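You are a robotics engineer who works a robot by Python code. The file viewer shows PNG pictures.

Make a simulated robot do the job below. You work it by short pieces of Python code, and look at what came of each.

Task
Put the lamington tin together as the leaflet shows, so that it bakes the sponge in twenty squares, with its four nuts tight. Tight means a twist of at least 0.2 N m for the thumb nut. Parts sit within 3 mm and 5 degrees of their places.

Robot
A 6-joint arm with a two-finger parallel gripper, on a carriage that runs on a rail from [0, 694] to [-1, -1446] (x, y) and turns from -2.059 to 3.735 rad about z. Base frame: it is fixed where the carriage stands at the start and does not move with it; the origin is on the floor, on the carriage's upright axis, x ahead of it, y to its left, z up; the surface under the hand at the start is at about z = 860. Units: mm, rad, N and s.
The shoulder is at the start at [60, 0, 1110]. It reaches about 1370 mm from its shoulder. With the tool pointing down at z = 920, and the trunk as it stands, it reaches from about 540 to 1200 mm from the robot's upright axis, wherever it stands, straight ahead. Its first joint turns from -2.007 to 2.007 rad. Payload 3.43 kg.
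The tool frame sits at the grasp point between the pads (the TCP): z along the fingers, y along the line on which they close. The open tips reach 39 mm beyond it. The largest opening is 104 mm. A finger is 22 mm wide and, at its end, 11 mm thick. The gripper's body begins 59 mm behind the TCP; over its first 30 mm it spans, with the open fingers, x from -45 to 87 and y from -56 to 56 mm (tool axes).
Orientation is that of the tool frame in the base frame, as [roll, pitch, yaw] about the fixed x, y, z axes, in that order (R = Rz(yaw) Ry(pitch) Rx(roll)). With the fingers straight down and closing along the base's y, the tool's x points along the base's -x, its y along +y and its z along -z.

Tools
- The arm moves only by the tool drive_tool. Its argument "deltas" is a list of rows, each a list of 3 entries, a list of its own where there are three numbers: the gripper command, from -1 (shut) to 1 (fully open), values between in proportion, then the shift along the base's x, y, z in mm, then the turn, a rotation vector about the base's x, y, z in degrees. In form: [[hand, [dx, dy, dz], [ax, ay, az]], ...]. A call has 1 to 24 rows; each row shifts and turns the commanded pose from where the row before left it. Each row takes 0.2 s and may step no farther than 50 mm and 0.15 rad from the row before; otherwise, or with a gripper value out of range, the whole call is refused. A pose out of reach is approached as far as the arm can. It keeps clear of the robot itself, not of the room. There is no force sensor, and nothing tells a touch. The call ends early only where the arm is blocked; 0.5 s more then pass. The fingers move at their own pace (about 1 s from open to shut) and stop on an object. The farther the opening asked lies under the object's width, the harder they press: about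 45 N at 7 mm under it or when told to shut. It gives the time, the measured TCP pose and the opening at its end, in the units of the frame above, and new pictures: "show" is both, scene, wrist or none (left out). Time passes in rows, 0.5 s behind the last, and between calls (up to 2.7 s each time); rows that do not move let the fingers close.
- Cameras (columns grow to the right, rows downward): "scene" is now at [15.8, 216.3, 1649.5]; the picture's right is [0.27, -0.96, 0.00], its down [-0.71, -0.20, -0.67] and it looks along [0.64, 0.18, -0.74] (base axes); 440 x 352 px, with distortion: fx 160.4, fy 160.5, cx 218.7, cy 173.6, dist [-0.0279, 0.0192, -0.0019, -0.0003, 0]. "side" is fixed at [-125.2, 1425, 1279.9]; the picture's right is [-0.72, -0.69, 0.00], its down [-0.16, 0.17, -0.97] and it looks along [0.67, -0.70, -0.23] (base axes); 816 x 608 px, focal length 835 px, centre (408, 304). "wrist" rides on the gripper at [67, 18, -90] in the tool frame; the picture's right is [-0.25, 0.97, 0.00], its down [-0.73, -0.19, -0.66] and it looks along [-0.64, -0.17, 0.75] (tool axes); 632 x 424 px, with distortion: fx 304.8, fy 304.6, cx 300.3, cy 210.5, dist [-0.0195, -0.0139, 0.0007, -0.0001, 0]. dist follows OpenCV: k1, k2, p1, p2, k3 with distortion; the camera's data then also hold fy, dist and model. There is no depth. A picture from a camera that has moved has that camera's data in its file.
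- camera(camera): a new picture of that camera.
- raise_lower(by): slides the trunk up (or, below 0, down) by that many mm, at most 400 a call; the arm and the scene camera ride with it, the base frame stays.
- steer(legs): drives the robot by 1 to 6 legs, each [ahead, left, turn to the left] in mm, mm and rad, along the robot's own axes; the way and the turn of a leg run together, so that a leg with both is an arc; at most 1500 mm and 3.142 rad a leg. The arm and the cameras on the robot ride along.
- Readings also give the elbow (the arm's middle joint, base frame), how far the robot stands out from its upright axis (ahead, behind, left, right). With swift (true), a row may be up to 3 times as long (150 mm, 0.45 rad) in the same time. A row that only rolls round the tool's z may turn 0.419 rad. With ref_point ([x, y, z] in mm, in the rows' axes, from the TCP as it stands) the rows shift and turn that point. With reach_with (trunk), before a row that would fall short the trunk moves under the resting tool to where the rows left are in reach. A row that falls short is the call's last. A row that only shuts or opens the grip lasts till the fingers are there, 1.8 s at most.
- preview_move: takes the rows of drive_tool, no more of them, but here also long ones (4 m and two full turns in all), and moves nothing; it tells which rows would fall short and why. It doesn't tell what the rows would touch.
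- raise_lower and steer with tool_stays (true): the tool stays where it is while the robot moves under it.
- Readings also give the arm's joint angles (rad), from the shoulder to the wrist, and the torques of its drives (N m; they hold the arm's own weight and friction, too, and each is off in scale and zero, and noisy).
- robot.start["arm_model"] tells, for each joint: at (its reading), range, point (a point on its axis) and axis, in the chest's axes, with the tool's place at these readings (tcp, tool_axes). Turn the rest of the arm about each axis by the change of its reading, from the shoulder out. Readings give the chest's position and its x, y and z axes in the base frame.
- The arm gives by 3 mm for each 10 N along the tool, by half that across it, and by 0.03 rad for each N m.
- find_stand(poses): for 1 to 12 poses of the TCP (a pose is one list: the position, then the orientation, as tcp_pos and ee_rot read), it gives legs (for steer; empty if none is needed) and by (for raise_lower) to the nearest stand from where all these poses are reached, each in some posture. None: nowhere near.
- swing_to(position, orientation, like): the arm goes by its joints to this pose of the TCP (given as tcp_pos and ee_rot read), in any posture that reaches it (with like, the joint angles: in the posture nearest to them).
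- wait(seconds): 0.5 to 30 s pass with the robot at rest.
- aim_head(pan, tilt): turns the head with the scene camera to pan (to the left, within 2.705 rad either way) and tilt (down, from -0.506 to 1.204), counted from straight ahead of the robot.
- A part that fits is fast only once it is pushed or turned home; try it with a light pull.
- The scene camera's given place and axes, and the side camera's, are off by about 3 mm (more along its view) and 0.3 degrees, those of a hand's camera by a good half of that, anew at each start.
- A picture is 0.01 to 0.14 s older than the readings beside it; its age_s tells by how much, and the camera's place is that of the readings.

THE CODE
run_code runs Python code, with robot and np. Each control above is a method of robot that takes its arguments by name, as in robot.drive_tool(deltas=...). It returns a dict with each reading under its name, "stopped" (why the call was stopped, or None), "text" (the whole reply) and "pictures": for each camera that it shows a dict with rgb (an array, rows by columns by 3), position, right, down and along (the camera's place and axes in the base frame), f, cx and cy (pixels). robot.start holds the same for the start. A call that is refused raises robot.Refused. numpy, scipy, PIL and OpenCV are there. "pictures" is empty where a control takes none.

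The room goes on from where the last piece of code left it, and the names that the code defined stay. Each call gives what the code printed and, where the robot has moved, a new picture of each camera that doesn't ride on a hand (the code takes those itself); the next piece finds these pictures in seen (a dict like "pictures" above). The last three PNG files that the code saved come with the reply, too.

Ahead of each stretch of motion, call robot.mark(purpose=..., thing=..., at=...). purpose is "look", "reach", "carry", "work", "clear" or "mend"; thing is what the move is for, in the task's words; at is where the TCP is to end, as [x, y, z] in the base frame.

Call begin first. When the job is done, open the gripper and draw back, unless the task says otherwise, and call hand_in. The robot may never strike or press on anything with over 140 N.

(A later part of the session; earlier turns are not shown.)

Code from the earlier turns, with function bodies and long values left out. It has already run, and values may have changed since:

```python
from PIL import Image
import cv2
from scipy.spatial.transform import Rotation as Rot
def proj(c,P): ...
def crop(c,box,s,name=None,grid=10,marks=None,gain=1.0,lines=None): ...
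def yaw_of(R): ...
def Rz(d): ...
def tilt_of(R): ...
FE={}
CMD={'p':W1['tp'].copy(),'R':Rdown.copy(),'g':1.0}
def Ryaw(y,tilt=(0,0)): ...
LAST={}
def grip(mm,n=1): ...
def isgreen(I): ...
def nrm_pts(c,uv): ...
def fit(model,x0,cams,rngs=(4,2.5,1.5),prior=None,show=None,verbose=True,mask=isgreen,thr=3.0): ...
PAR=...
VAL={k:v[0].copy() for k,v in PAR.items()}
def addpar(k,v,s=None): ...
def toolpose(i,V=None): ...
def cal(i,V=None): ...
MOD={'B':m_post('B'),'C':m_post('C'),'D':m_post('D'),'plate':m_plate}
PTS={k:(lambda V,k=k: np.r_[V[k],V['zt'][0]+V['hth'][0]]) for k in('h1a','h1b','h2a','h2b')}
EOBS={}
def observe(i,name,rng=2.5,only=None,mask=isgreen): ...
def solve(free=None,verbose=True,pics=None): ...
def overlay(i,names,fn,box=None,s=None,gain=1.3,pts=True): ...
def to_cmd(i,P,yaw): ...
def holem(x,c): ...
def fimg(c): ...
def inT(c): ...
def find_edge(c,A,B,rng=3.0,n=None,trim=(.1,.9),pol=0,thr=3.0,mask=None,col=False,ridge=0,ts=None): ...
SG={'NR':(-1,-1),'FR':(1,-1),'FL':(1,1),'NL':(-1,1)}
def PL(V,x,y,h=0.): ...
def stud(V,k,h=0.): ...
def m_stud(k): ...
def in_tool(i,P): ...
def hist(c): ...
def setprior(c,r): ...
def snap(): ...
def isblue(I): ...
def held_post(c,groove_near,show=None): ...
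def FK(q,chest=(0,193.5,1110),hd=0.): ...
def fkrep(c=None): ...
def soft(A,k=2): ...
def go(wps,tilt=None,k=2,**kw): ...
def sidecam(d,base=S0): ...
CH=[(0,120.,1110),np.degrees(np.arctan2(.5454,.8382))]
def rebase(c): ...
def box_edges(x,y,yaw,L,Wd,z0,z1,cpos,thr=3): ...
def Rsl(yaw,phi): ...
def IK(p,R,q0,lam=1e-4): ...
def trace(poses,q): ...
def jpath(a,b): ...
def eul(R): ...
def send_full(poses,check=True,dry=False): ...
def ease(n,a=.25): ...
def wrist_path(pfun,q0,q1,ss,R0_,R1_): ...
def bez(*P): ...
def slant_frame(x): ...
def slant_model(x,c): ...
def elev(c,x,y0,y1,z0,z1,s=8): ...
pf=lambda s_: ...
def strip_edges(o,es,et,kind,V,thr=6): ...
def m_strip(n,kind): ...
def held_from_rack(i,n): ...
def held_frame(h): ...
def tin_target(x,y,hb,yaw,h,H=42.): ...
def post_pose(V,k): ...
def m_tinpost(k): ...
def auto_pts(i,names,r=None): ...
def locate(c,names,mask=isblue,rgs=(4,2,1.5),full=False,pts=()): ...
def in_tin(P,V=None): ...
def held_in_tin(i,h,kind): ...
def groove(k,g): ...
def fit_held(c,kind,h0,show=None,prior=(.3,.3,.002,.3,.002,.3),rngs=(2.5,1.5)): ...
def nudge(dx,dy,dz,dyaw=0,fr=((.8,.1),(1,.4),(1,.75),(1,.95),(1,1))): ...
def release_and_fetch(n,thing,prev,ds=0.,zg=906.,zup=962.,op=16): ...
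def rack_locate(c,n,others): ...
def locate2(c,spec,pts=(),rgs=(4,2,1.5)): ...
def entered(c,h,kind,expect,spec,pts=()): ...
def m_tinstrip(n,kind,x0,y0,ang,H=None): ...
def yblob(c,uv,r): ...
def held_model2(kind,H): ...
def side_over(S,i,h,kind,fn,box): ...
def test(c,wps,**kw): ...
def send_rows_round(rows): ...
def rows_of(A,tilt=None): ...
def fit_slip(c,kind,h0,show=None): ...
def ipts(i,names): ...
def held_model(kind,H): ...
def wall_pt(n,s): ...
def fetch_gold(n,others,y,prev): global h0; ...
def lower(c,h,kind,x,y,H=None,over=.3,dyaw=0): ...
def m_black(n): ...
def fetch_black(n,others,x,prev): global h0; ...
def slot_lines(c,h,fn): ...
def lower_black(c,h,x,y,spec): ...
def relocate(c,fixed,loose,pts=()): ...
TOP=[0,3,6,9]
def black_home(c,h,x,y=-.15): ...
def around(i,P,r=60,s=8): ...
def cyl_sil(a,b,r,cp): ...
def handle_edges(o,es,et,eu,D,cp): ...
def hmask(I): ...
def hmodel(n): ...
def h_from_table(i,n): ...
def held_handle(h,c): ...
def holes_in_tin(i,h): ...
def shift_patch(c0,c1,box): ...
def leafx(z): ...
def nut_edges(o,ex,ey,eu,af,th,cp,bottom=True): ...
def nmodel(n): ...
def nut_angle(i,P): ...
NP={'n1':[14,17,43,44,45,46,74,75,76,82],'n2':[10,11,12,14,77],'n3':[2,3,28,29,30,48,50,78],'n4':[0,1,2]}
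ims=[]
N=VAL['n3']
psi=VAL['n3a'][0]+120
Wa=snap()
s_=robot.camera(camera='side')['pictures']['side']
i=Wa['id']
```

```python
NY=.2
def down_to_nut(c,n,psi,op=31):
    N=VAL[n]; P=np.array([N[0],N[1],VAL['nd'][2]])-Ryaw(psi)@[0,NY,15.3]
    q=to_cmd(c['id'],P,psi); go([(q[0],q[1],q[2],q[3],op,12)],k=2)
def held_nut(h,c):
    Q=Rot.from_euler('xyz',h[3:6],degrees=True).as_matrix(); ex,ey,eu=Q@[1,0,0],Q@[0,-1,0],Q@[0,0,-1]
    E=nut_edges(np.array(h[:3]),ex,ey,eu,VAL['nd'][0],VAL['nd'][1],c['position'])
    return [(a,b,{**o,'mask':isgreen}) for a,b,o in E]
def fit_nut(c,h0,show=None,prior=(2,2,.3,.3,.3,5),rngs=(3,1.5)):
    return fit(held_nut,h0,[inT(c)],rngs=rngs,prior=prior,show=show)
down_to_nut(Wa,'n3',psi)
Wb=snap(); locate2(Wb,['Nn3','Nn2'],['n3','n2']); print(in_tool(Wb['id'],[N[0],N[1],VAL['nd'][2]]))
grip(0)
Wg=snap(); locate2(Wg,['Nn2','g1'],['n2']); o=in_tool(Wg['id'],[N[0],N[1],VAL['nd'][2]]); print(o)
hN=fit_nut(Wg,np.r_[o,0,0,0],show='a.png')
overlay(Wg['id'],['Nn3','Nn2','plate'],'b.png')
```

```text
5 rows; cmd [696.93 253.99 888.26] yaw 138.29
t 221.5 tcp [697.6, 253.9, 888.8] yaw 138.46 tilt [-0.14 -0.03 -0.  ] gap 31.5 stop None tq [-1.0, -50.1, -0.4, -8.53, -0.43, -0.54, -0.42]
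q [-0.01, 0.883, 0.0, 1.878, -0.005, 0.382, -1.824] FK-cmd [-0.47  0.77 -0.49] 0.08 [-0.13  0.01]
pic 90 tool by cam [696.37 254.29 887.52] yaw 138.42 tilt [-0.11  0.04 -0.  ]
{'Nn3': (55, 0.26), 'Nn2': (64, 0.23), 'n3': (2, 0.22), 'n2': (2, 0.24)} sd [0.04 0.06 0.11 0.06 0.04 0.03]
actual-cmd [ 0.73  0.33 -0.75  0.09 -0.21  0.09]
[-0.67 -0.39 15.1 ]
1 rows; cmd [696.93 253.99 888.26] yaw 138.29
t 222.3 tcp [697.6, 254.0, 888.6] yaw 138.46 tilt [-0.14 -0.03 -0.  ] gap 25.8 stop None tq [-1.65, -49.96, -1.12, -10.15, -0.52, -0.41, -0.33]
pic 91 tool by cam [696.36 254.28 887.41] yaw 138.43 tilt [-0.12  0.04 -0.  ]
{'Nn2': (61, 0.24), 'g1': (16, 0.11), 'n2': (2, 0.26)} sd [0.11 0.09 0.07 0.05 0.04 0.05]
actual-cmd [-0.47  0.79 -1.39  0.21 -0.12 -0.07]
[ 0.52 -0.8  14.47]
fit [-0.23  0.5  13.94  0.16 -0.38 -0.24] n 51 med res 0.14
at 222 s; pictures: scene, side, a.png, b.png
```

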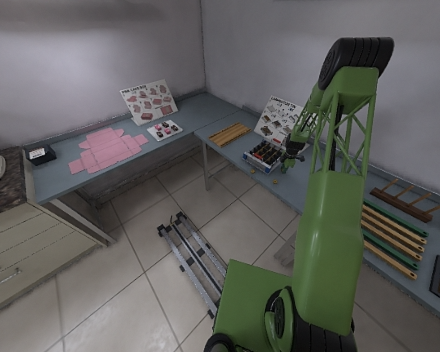

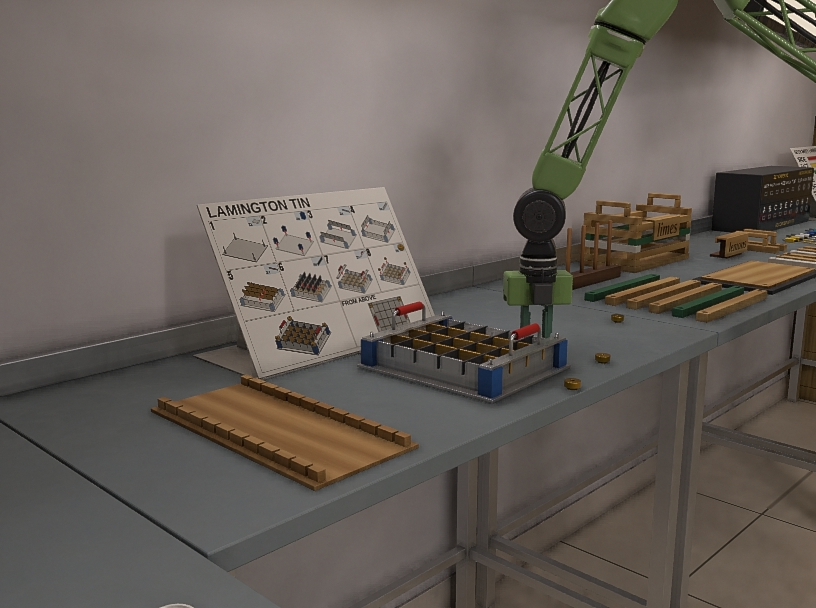

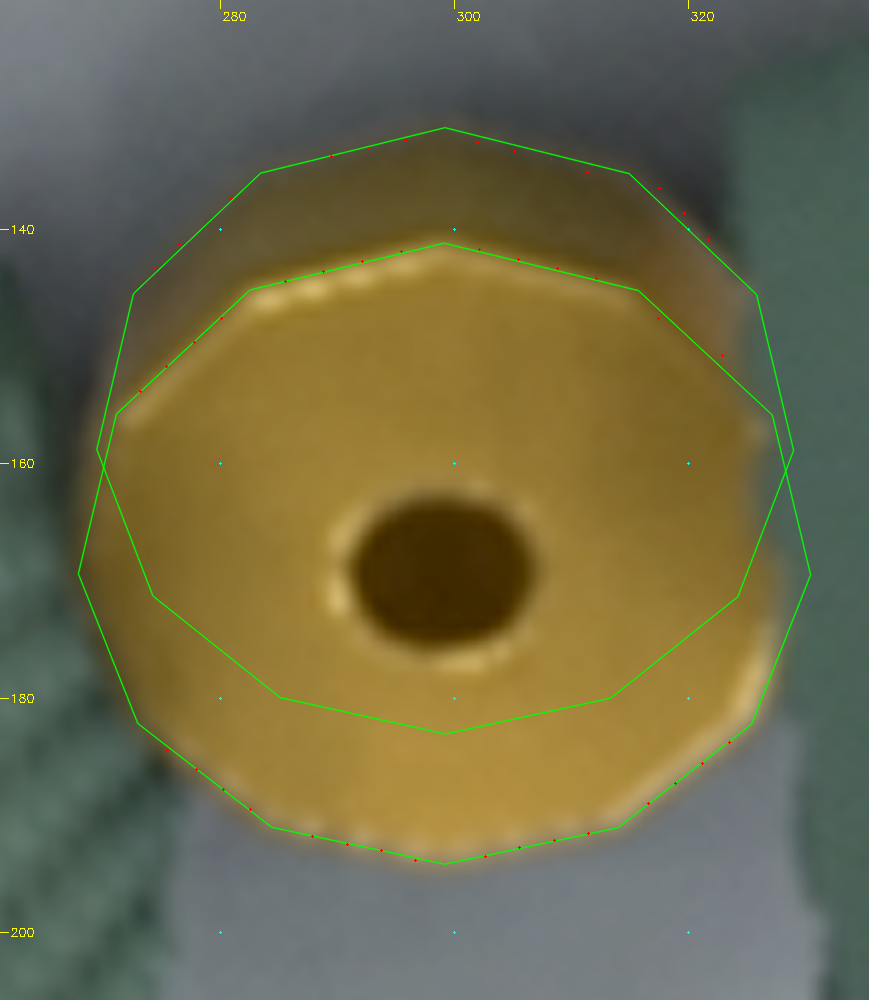

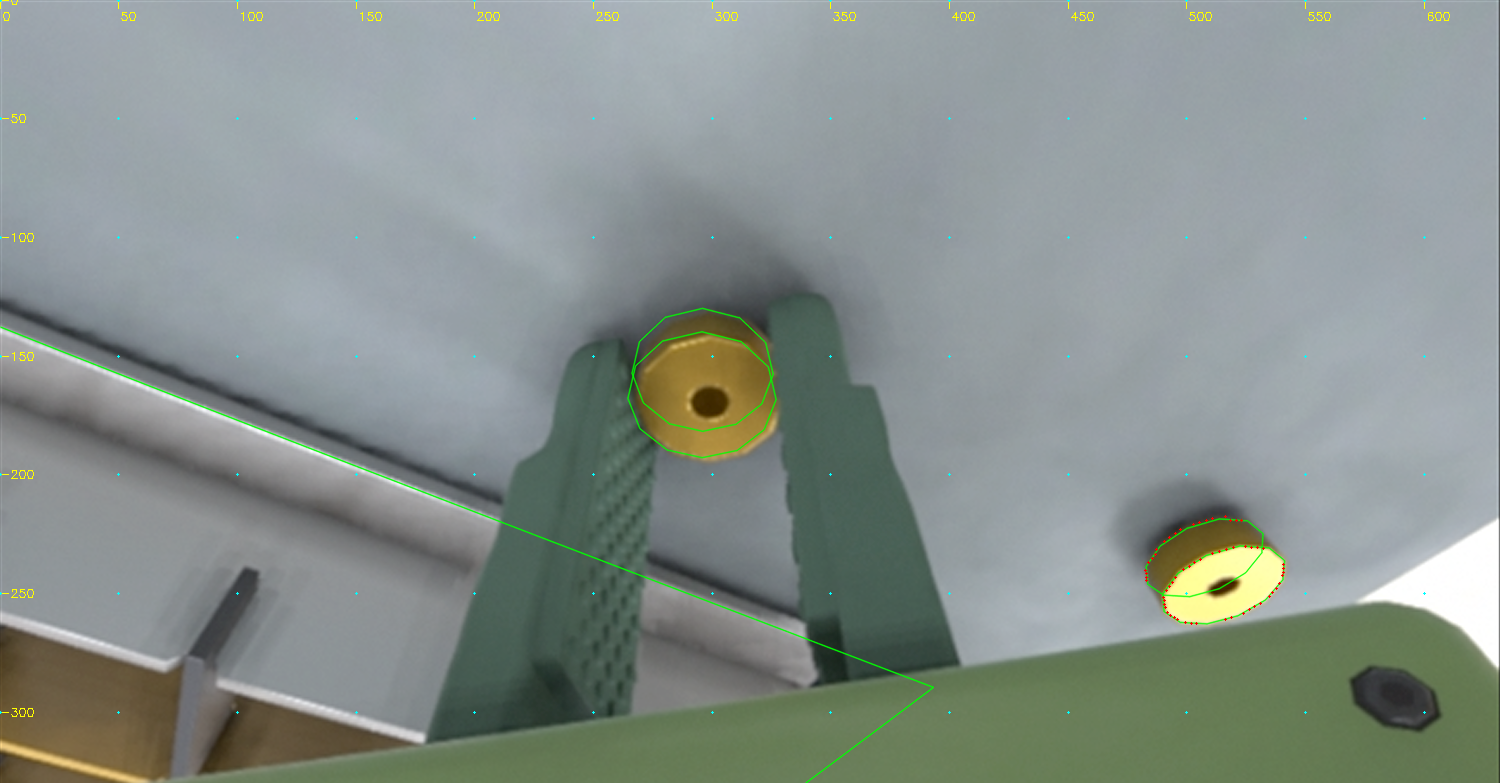

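```python
PTS.pop('n3',None)
hN=fit_nut(Wg,np.array([-.7,.3,14.7,0,0,0]),prior=(2,2,.01,.05,.05,5)); WgN=Wg
NH=12.1
def az_of(P):
    sh=np.array(CH[0][:2])+60*np.array([np.cos(np.radians(CH[1])),np.sin(np.radians(CH[1]))]); d=np.array(P[:2])-sh; return np.degrees(np.arctan2(d[1],d[0]))
def nut_target(k,hb,psi,h): return stud(VAL,k,hb+NH)-Ryaw(psi)@np.array(h[:3])
def nut_in_tin(i,h,k):
    p,R=toolpose(i); e=in_tin(p+R@(np.array(h[:3])+[0,0,NH])); return e-np.r_[in_tin(stud(VAL,k))[:2],0]
K='FL'; psi=az_of(stud(VAL,K))+165.5; q=nut_target(K,61,psi,hN); print(psi,q)
robot.mark(purpose='carry',thing='thumb nut',at=list(q-[0,0,9]))
go([(CMD['p'][0],CMD['p'][1],975,CMD['yaw']+12,None,25),(q[0],q[1],992,psi-3,None),(q[0],q[1],q[2],psi,None,14)],rad=[25,16])
Wh=snap()
relocate(Wh,[('pNL',TOP)],['wL','g1','g2','g3','k1','k2','k3','k4'])
h2=fit_nut(Wh,hN,prior=(2,2,.01,.05,.05,5),show='a.png'); print(nut_in_tin(Wh['id'],h2,K))
overlay(Wh['id'],['g1','g2','g3','k1','k2','k3','k4','wL','pNL','pFL'],'c.png')
```

```text
fit [-0.68  0.34 14.7   0.01 -0.03 -3.09] n 51 med res 0.22
207.1089466399794 [833.83 522.11 954.29]
16 rows; cmd [833.83 522.11 954.29] yaw 207.11
t 225.8 tcp [834.4, 524.5, 952.7] yaw -153.19 tilt [-0.13  0.19  0.  ] gap 25.8 stop None tq [-2.54, -60.11, -0.35, -16.94, -0.6, -0.66, -0.35]
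q [-0.152, 1.105, 0.0, 1.037, 0.002, 1.002, -2.883] FK-cmd [-1.73  1.94 -0.07] -360.25 [-0.02  0.17]
pic 92 tool by cam [834.4  522.58 953.8 ] yaw -153.25 tilt [-0.08  0.15 -0.  ]
{'wL': (57, 0.4), 'g1': (23, 0.16), 'g2': (38, 0.13), 'g3': (17, 0.52), 'k1': (46, 0.14), 'k2': (20, 0.06)} sd [0.11 0.07 0.13 0.04 0.05 0.03]
actual-cmd [  -0.22    0.64   -1.71 -360.27   -0.13    0.25]
wL [ 0.45 -0.2   0.02] +- [0.19 0.15 0.07]
g1 [0.27 0.01 0.13] +- [0.21 0.18 0.1 ]
g2 [ 0.21 -0.2   0.15] +- [0.18 0.16 0.08]
g3 [ 0.01 -0.25  0.12] +- [0.5  0.15 0.07]
k1 [-0.28 -0.01  0.09] +- [0.17 0.16 0.06]
k2 [-0.41  0.02  0.07] +- [0.2  0.18 0.08]
k3 [ 1.91  0.16 -0.06] +- [0.23 0.26 0.1 ]
k4 [ 0.05 -0.23  0.14] +- [0.5 0.3 0.1]
{'wL': (56, 0.17), 'g1': (23, 0.09), 'g2': (38, 0.11), 'g3': (16, 0.16), 'k1': (46, 0.12), 'k2': (25, 0.09), 'k3': (4, 0.28)}
fit [-0.66  0.23 14.7   0.02 -0.03 -1.76] n 54 med res 0.33
[ 0.21  0.93 59.81]
at 226 s; pictures: scene, side, a.png, c.png
```

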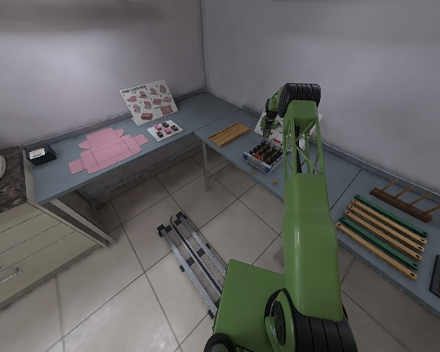

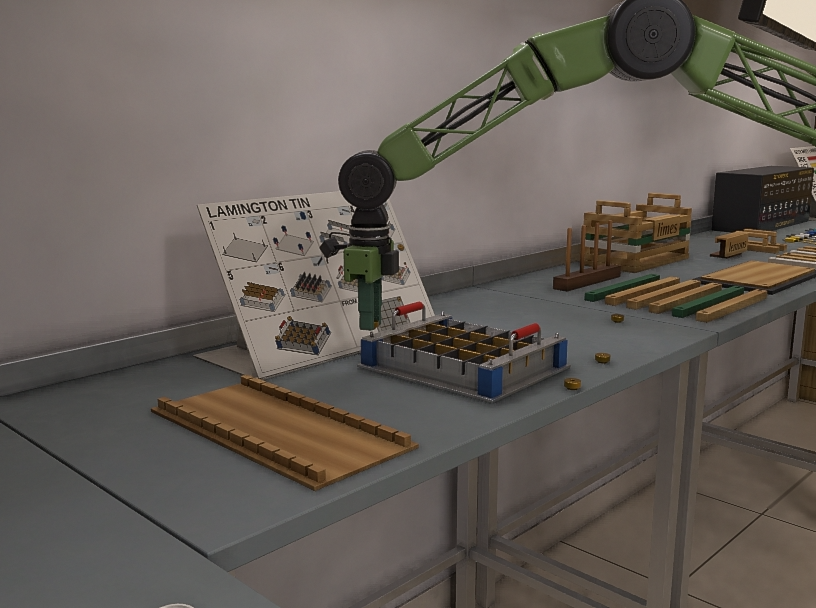

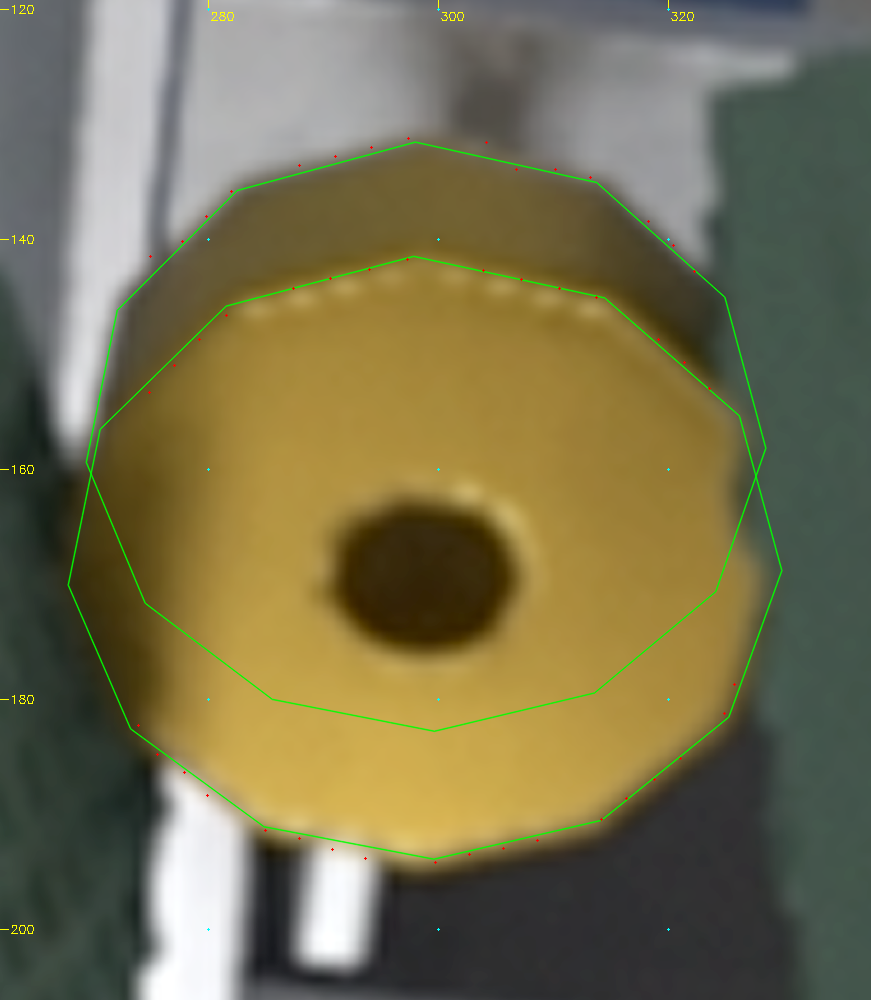

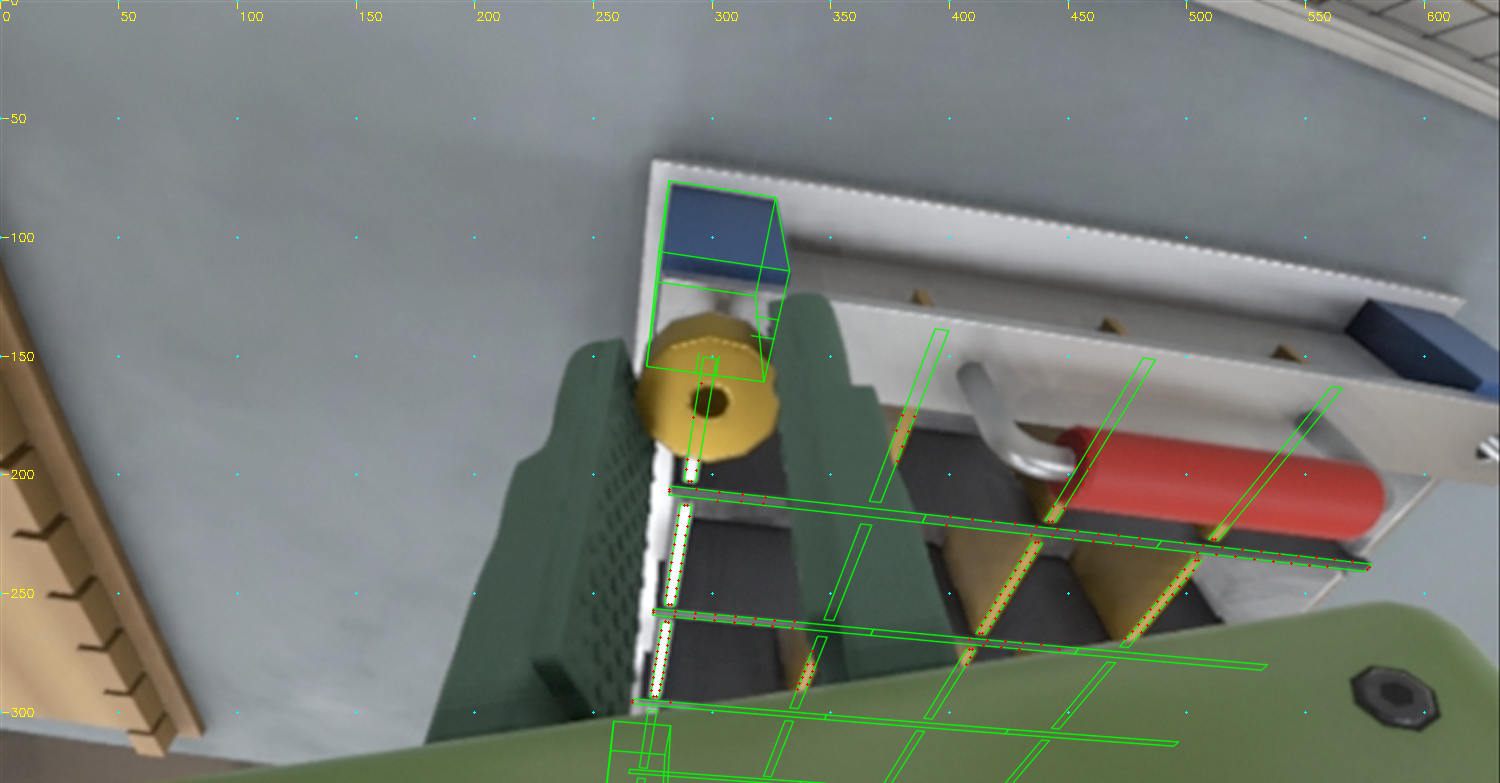

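```python
VAL['k3']=np.array([.2,.1,-.06]); i=Wh['id']
print({k:VAL['p'+k] for k in SG},VAL['pldim'],VAL['pdim'])
observe(i,'plate',2.5,mask=isblue); observe(i,'pFL',2.5); observe(i,'pFR',2.5)
overlay(i,['plate','pFL','wL','k1','g3'],'a.png',(240,50,420,220)); overlay(i,['plate','pFR','wR','k1','g1'],'b.png',(480,90,632,260))
```

```text
{'NR': array([ 0.  , -0.13, -0.15]), 'FR': array([ 0.4 , -0.05, -0.36]), 'FL': array([ 0.38,  0.03, -0.35]), 'NL': array([0., 0., 0.])} [270.13 223.11   6.17] [25.67 41.94 10.07]
at 226 s; pictures: a.png, b.png
```

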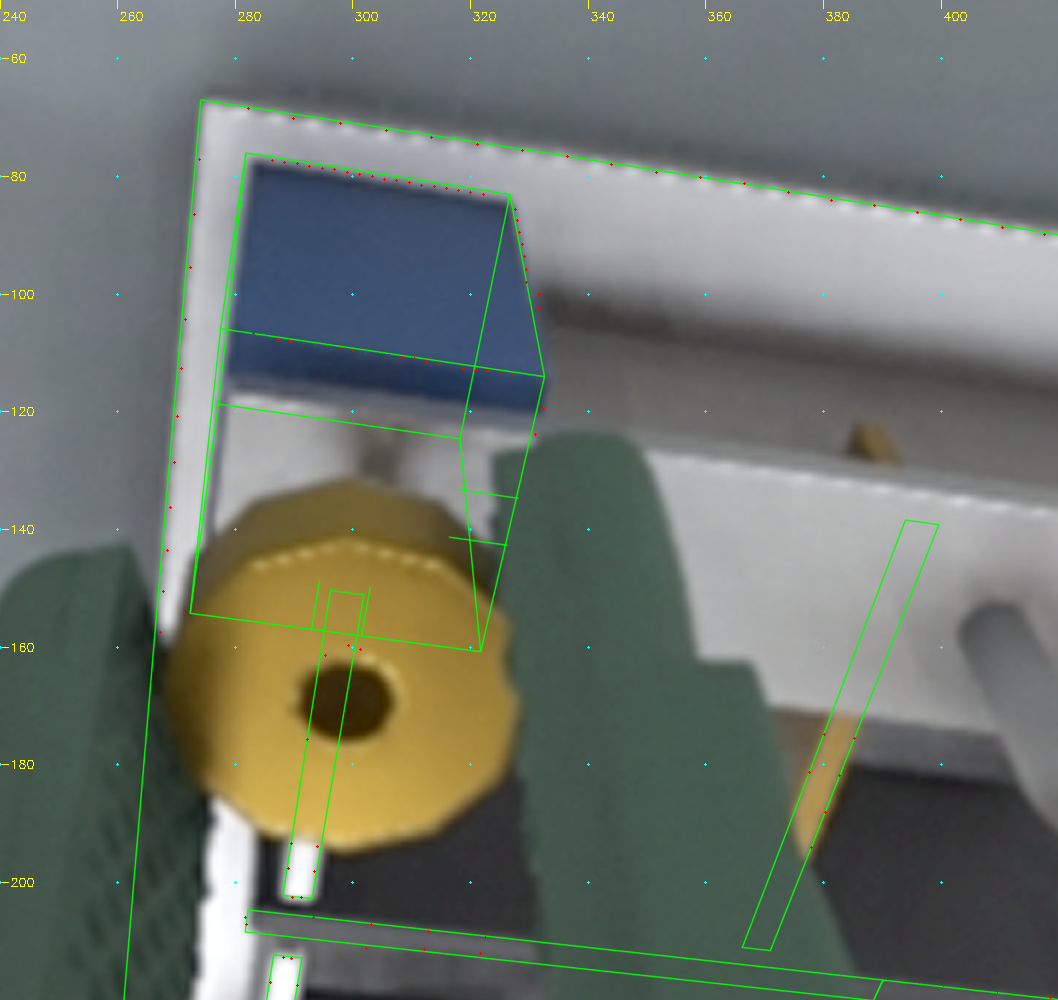

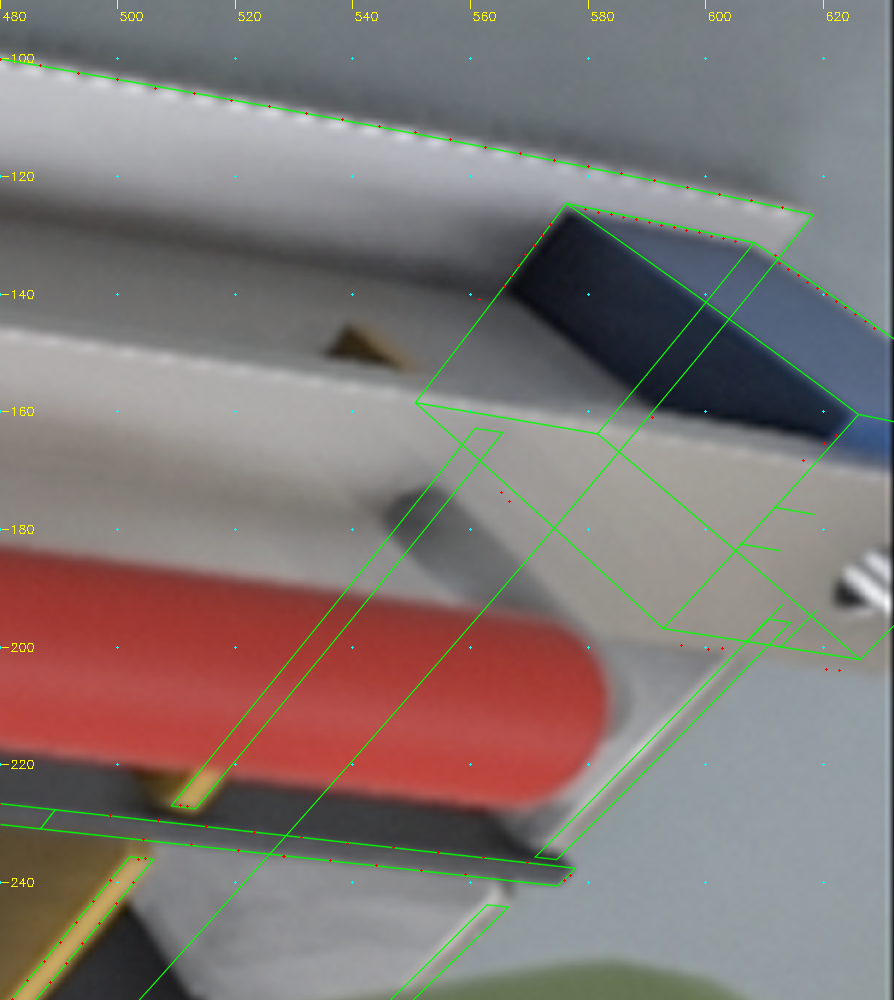

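```python
SX,SY=117.59,94.08
def occ_boxes():
    B=[]
    for sx in(-1,1):
        B.append(([sx*SX-11,-106,42],[sx*SX+11,106,45.3])); B.append(([sx*SX-7.3,-29,68],[sx*SX+7.3,29,83.2])); B.append(([sx*SX-2.6,-42,72],[sx*SX+2.6,42,78.5]))
        for sy in(-1,1):
            B.append(([sx*SX-2.6,sy*39-2.6,45],[sx*SX+2.6,sy*39+2.6,76])); B.append(([sx*SX-12.6,sy*SY-12.6,0],[sx*SX+12.6,sy*SY+12.6,41.7]))
            B.append(([sx*SX-3,sy*SY-3,45],[sx*SX+3,sy*SY+3,54]))
        B.append(([sx*SX-1.4,-85,0],[sx*SX+1.4,85,41.6])); B.append(([-108,sx*SY-1.4,0],[108,sx*SY+1.4,41.6]))
    for y in(-47,0,47): B.append(([-122,y-1.3,0],[122,y+1.3,40.8]))
    for x in(-70.5,-23.5,23.5,70.5): B.append(([x-1.3,-98,0],[x+1.3,98,40.8]))
    for k,(h0_,h1_) in NUTS.items():
        s=in_tin(stud(VAL,k)); B.append(([s[0]-12.5,s[1]-12.5,h0_],[s[0]+12.5,s[1]+12.5,h1_]))
    return np.array(B,float)
NUTS={}
def vis_tin(P,cp,B):
    p=(P-PL(VAL,0,0,0))@Rz(VAL['pl'][2]); c=in_tin(cp); d=c-p; L=np.linalg.norm(d,axis=1,keepdims=True); d=d/L
    d=np.where(np.abs(d)<1e-9,1e-9,d)
    t0=(B[None,:,0]-p[:,None])/d[:,None]; t1=(B[None,:,1]-p[:,None])/d[:,None]
    tn=np.minimum(t0,t1).max(2); tf=np.maximum(t0,t1).min(2)
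    return ~((tf>np.maximum(tn,0)+.05)&(tf>1.8)).any(1)
def brass(I): return isgreen(I)
def observe_v(i,name,rng,B,hide=None,only=None):
    c=cal(i); out=[]; cp=c['position']
    for j,e in enumerate(MOD[name](VAL,cp)):
        if only is not None and j not in only: continue
        o=dict(e[2]) if len(e)>2 else {}; rr=min(rng,o.pop('rmax',99)); o['mask']=isgreen
        if o.get('thr',3)>1e8: continue
        A_,B_=np.array(e[0]),np.array(e[1]); Ln=np.linalg.norm(B_-A_); tr=o.pop('trim',(.1,.9)); o.pop('n',None)
        ts=np.asarray(o.pop('ts')) if 'ts' in o else np.linspace(tr[0],tr[1],int(np.clip(Ln*(tr[1]-tr[0])/2.2,3,110)))
        u=(B_-A_)/Ln; P=A_+(B_-A_)*ts[:,None]; ok=np.ones(len(ts),bool)
        for s in(-2,0,2): ok&=vis_tin(P+u*s,cp,B)
        if hide is not None: ok&=~hide(proj(c,P))
        if ok.sum()<2: continue
        uv=find_edge(c,A_,B_,rr,ts=ts[ok],**o)
        if len(uv)>=2: out.append((j,uv,nrm_pts(c,uv)))
    EOBS[(i,name)]=out; return sum(len(o[1]) for o in out)
def bmodel(n,sx):
    def f(V,cp):
        d=V[n]; a=np.radians(V['pl'][2]+90+d[2]); es=np.array([np.cos(a),np.sin(a),0]); et=np.array([-es[1],es[0],0])
        E=handle_edges(PL(V,sx*SX+d[0],d[1],V['bh'][0]),es,et,np.array([0,0,1.]),np.r_[V['hdim'],V['hg'][:2],0,V['hg'][2]],cp)
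        return [(a_,b_,dict(thr=6,trim=(.02,.98) if j%2==0 else (.15,.85))) for j,(a_,b_,o) in enumerate(E[:4])]
    return f
addpar('bh',[45.3],.3)
for n,sx,x0 in(('bN',-1,[.3,-.5,0]),('bF',1,[-.7,.45,0])): addpar(n,x0,[.6,.6,.3]); MOD[n]=bmodel(n,sx)
LOOSE=['pNR','pFR','pFL','pNL','wR','wL','wF','wN','g1','g2','g3','k1','k2','k3','k4','bN','bF']
def held_hide(uv): return ((uv[:,0]-299)/40)**2+((uv[:,1]-162)/41)**2<1
def tinloc(c,hide=held_hide,keep=False,rgs=(3,2,1.5),fn=None,box=None,wide=1.):
    i=c['id']; B=occ_boxes(); ck='c%d'%i
    for k in [k for k in EOBS if k[0]==i]: EOBS.pop(k)
    for n in FE: FE[n].pop(i,None)
    PAR[ck][1]=np.array([1.*wide,1.*wide,.7,.07,.07,.15*wide])
    old={n:(PAR[n][0].copy(),PAR[n][1].copy(),VAL[n].copy()) for n in LOOSE}
    for n in LOOSE: PAR[n]=[VAL[n].copy(),np.array({'p':[.3,.3,.5],'w':[.6,.6,.15],'g':[.35,.2,.08],'k':[.35,.25,.08],'b':[.5,.5,.2]}[n[0]])]
    for rg in rgs:
        for n in ['plate']+LOOSE: observe_v(i,n,rg,B,hide,only=range(12) if n[0]=='p' and n!='plate' else None)
        us=[n for n in LOOSE if EOBS[(i,n)]]
        solve(free=[ck]+us,pics=[i],verbose=False)
    print({k[1]:v for k,v in solve.res.items() if k[0]==i},'sd',solve.sd[ck])
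    tinloc.parts={n:VAL[n].copy() for n in us}
    if fn: overlay(i,['plate']+us,fn,box)
    for n in LOOSE:
        PAR[n]=list(old[n][:2])
        if not keep: VAL[n]=old[n][2]
    p,R=toolpose(i); e=np.r_[p-c['cmd'][:3],(yaw_of(R)-c['cmd'][3]+180)%360-180,tilt_of(R)[:2]]; print('actual-cmd',e,'vs prior',VAL[ck]-PAR[ck][0])
tinloc(Wh,keep=True,fn='a.png'); print(tinloc.parts); print(nut_in_tin(Wh['id'],hN,K),nut_in_tin(Wh['id'],h2,K))
```

```text
{'plate': (117, 0.2), 'pFR': (18, 0.04), 'pFL': (31, 0.16), 'wR': (19, 0.16), 'wL': (71, 0.16), 'g1': (33, 0.09), 'g2': (42, 0.08), 'g3': (27, 0.16), 'k1': (102, 0.11), 'k2': (57, 0.09), 'k3': (6, 0.08), 'bF': (93, 0.07)} sd [0.13 0.11 0.15 0.05 0.05 0.04]
actual-cmd [ 0.46  1.12 -0.87 -0.3  -0.08  0.23] vs prior [-0.11 -0.31  0.17  0.03  0.06  0.03]
{'pFR': array([ 0.31, -0.07, -0.32]), 'pFL': array([ 0.22, -0.12, -0.44]), 'wR': array([0.7 , 2.51, 0.1 ]), 'wL': array([0.37, 0.05, 0.  ]), 'g1': array([ 0.25, -0.05,  0.12]), 'g2': array([ 0.15, -0.18,  0.14]), 'g3': array([ 0.01, -0.15,  0.11]), 'k1': array([-0.11,  0.03,  0.1 ]), 'k2': array([-0.26,  0.11,  0.09]), 'k3': array([ 0.46,  0.26, -0.03]), 'bF': array([-1.12,  0.45,  0.  ])}
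[ 0.42  1.06 60.13] [ 0.4   1.16 60.13]
at 226 s; pictures: a.png
```

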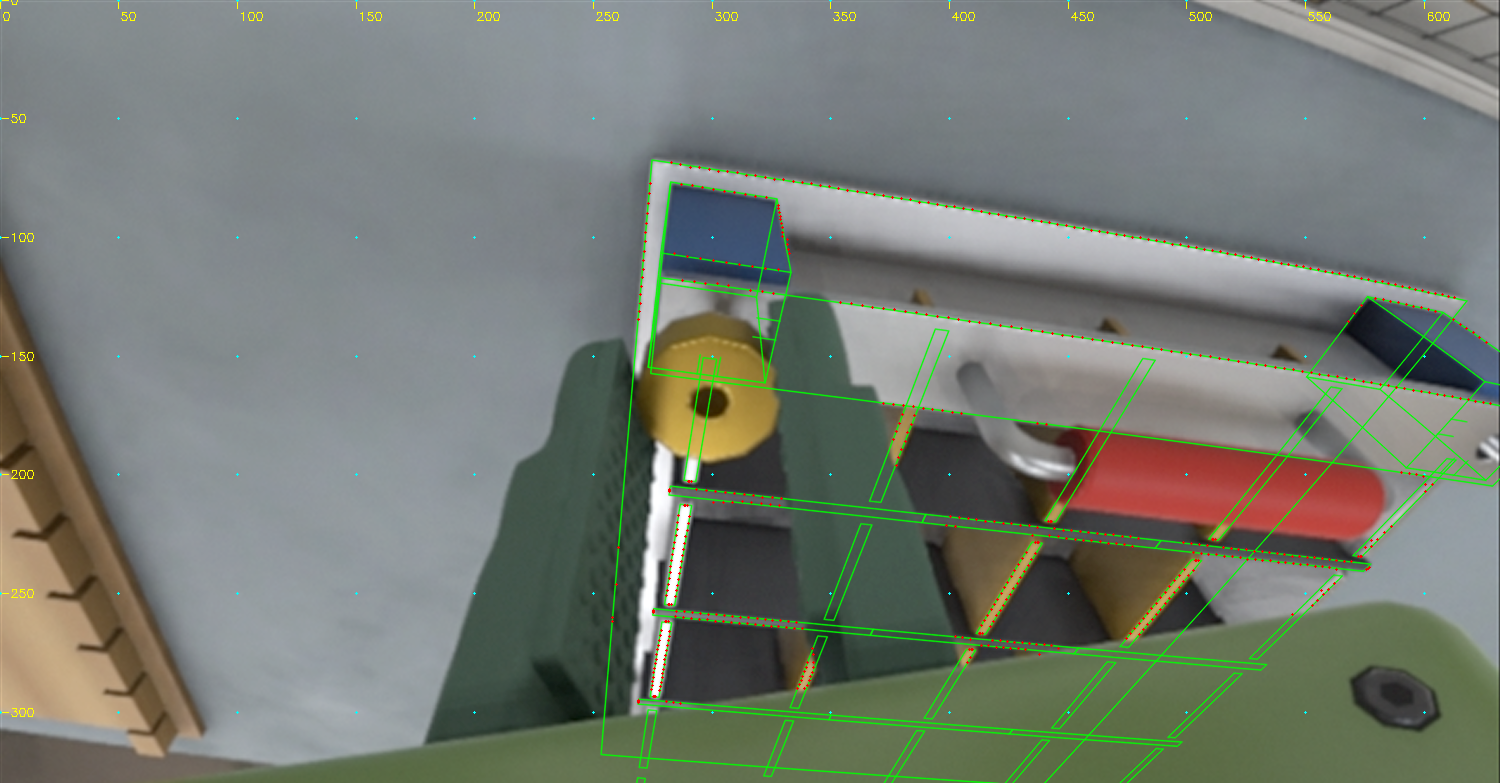

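```python
VAL['wR']=np.array([-.3,-.6,0.])
e=nut_in_tin(Wh['id'],hN,K); D=e[2]-51.5
hs=[e[2]-1.5,56,54.2,52.8,51.9,51.5]
fr=[(min(1,.7+.3*j),(e[2]-z)/D) for j,z in enumerate(hs)]
nudge(-e[0],-e[1],-D,0,fr=fr)
W1=snap(); tinloc(W1,fn='b.png')
h2=fit_nut(W1,hN,prior=(2,2,.01,.05,.05,5),show='a.png'); print(nut_in_tin(W1['id'],hN,K),nut_in_tin(W1['id'],h2,K))
def sideview(k,fn,s=16):
    s_=robot.camera(camera='side')['pictures']['side']; u={'FL':(371,333),'NL':(490,362),'NR':(556,334),'FR':(442,313)}[k]
    im=crop(s_,(u[0]-25,u[1]-25,u[0]+25,u[1]+20),s,None,10,gain=1.3)
    if fn: Image.fromarray(im).save(fn)
    return s_
S1=sideview(K,'c.png')
```

```text
6 rows; cmd [833.48 521.02 945.66] yaw 207.11
t 227.2 tcp [833.7, 523.5, 946.4] yaw -153.19 tilt [-0.13  0.19  0.  ] gap 25.8 stop None tq [-2.11, -60.38, -0.92, -17.75, -0.44, -0.56, -0.18]
q [-0.15, 1.112, 0.0, 1.04, 0.002, 0.993, -2.883] FK-cmd [-0.34  1.15 -0.01] -360.37 [-0.06  0.21]
pic 93 tool by cam [834.74 521.66 945.98] yaw -153.13 tilt [-0.13  0.21 -0.  ]
{'plate': (113, 0.21), 'pFR': (17, 0.05), 'pFL': (49, 0.11), 'wR': (5, 0.2), 'wL': (71, 0.14), 'g1': (20, 0.06), 'g2': (37, 0.09), 'g3': (19, 0.2), 'k1': (108, 0.1), 'k2': (40, 0.14), 'bF': (85, 0.15)} sd [0.13 0.1  0.15 0.05 0.05 0.05]
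actual-cmd [ 0.7   0.87 -0.08 -0.29 -0.08  0.18] vs prior [-0.05 -0.69 -0.62  0.06 -0.02 -0.02]
fit [-0.75  0.31 14.7   0.02 -0.05 -1.2 ] n 50 med res 0.26
[ 0.24 -0.27 52.29] [ 0.17 -0.28 52.29]
at 227 s; pictures: scene, side, b.png, a.png, c.png
```

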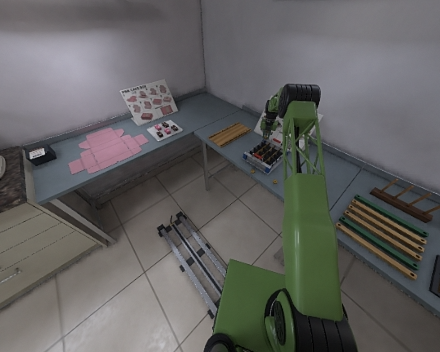

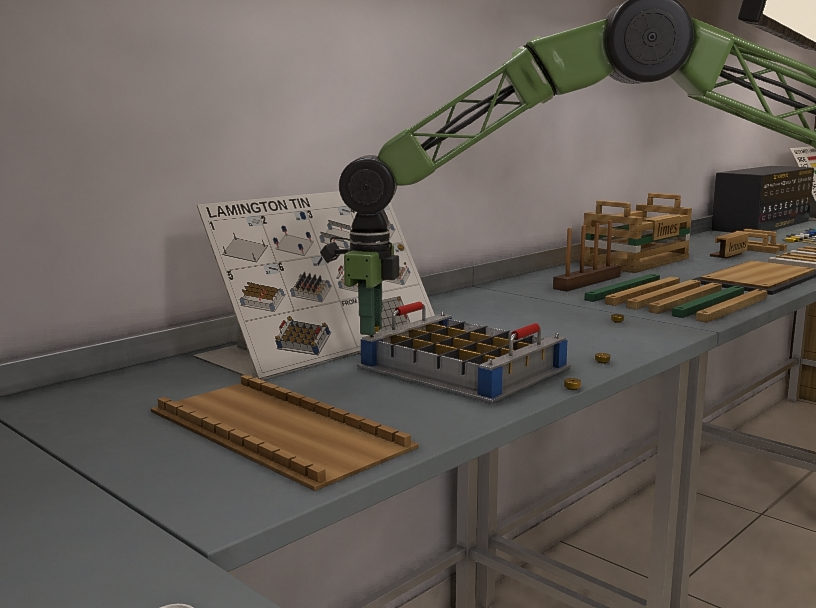

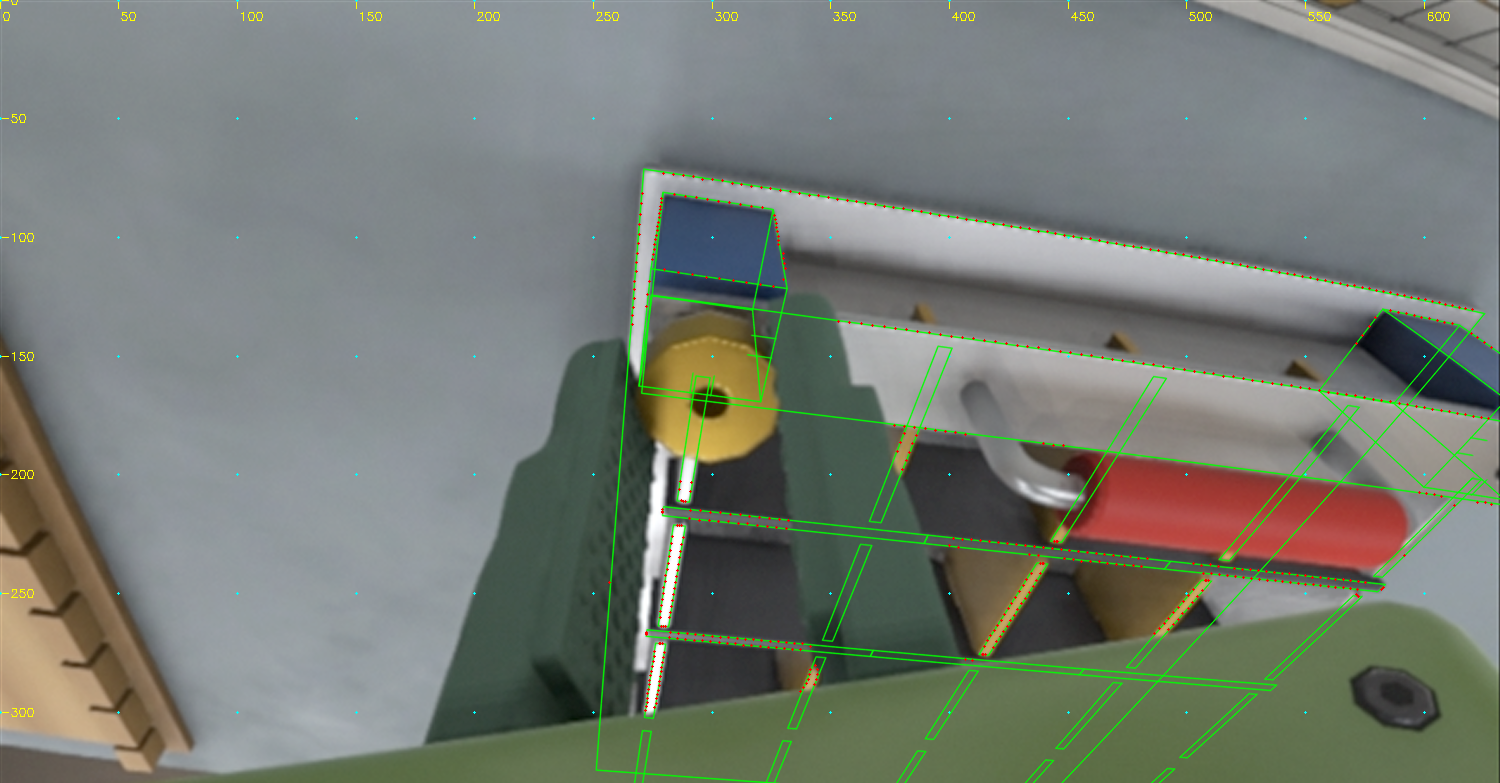

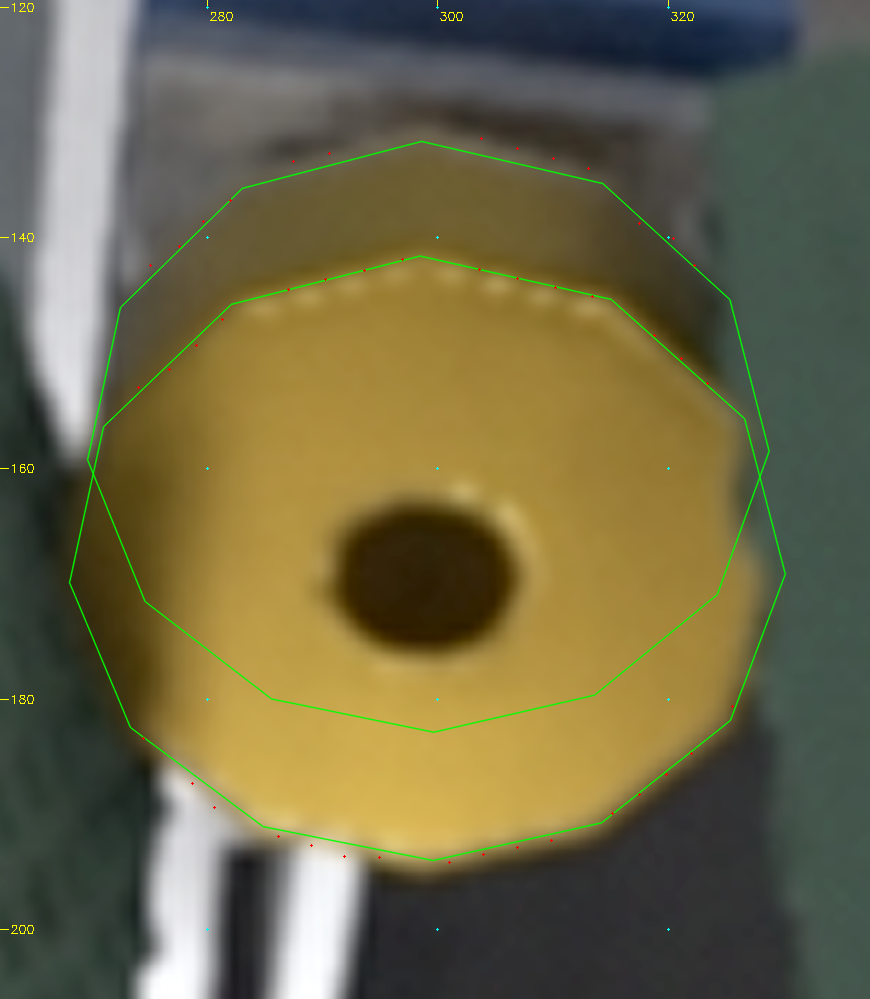

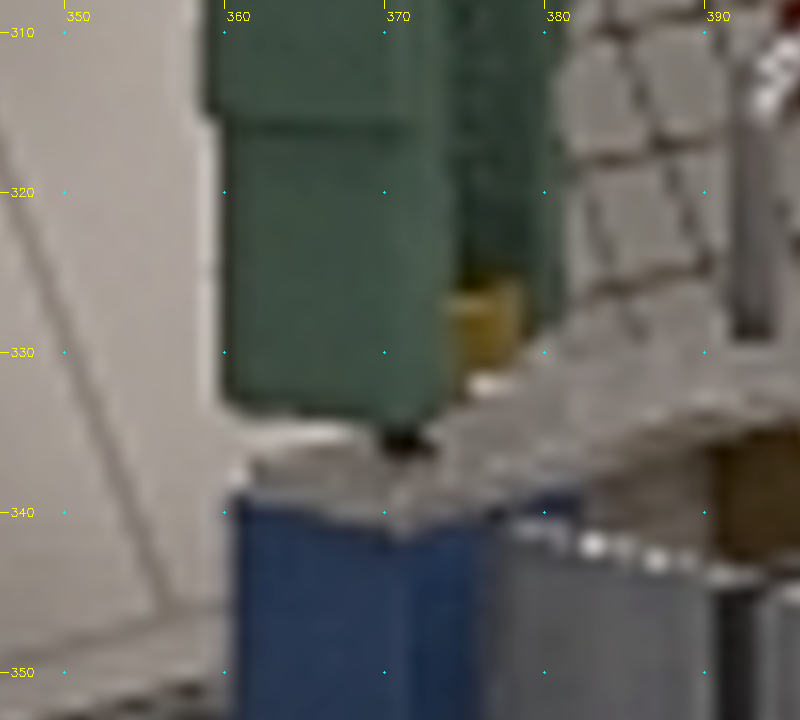

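```python
robot.mark(purpose='work',thing='thumb nut',at=list(CMD['p']-[0,0,7]))
nudge(-.1,.15,-2.5,0,fr=((1,.5),(1,.85),(1,1)))
W2=snap(); tinloc(W2)
h2=fit_nut(W2,hN,prior=(2,2,.01,.05,.05,5),show='a.png'); print(nut_in_tin(W2['id'],hN,K),nut_in_tin(W2['id'],h2,K))
print(LAST['r']['text'])
```

```text
3 rows; cmd [833.37 521.17 943.16] yaw 207.11
t 228.0 tcp [834.6, 521.6, 944.8] yaw -153.19 tilt [-0.13  0.19  0.  ] gap 25.8 stop None tq [-1.43, -56.07, -0.93, -15.81, -0.54, -0.5, -0.28]
q [-0.15, 1.112, 0.0, 1.042, 0.0, 0.99, -2.883] FK-cmd [-0.15  0.59  1.67] -360.30 [-0.09  0.1 ]
pic 94 tool by cam [834.62 521.43 944.6 ] yaw -153.04 tilt [-0.08  0.24  0.  ]
{'plate': (113, 0.28), 'pFR': (16, 0.07), 'pFL': (49, 0.13), 'wR': (4, 0.7), 'wL': (70, 0.11), 'g1': (19, 0.09), 'g2': (37, 0.07), 'g3': (16, 0.16), 'k1': (106, 0.12), 'k2': (37, 0.14), 'bF': (81, 0.11)} sd [0.13 0.11 0.15 0.05 0.05 0.05]
actual-cmd [ 0.67  0.32  1.06 -0.29 -0.07  0.2 ] vs prior [-0.57 -0.03 -0.49  0.04 -0.02 -0.07]
fit [-0.8   0.26 14.7   0.02 -0.04  1.27] n 49 med res 0.18
[ 0.07 -0.66 50.93] [-0.07 -0.64 50.93]
t: 228.0
tcp_pos: [834.6, 521.6, 944.8]
ee_rot: [3.141, 0.004, 0.468]
finger_gap: 25.8
joint angles: [-0.15, 1.112, 0.0, 1.042, 0.0, 0.99, -2.883]
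joint torques: [-1.43, -56.07, -0.93, -15.81, -0.54, -0.5, -0.28]
elbow: [526.5, 247.6, 1376.5]
joints allow a turn about the tool's z of: [5.76, 0.0]
trunk travel left (down, up): [-725.0, 265.0]
robot x, y, heading: [1.7, -206.8, 0.578]
stands out: [1190.0, 914.0, 1022.0, 1305.0]
chest position: [-0.3, -207.0, 1110.4]
chest axes: [[0.8388, 0.5444, 0.0002], [-0.5444, 0.8388, 0.0], [-0.0002, -0.0001, 1.0]]
head pan, tilt: [0.278, 0.838]
at 228 s; pictures: scene, side, a.png
```

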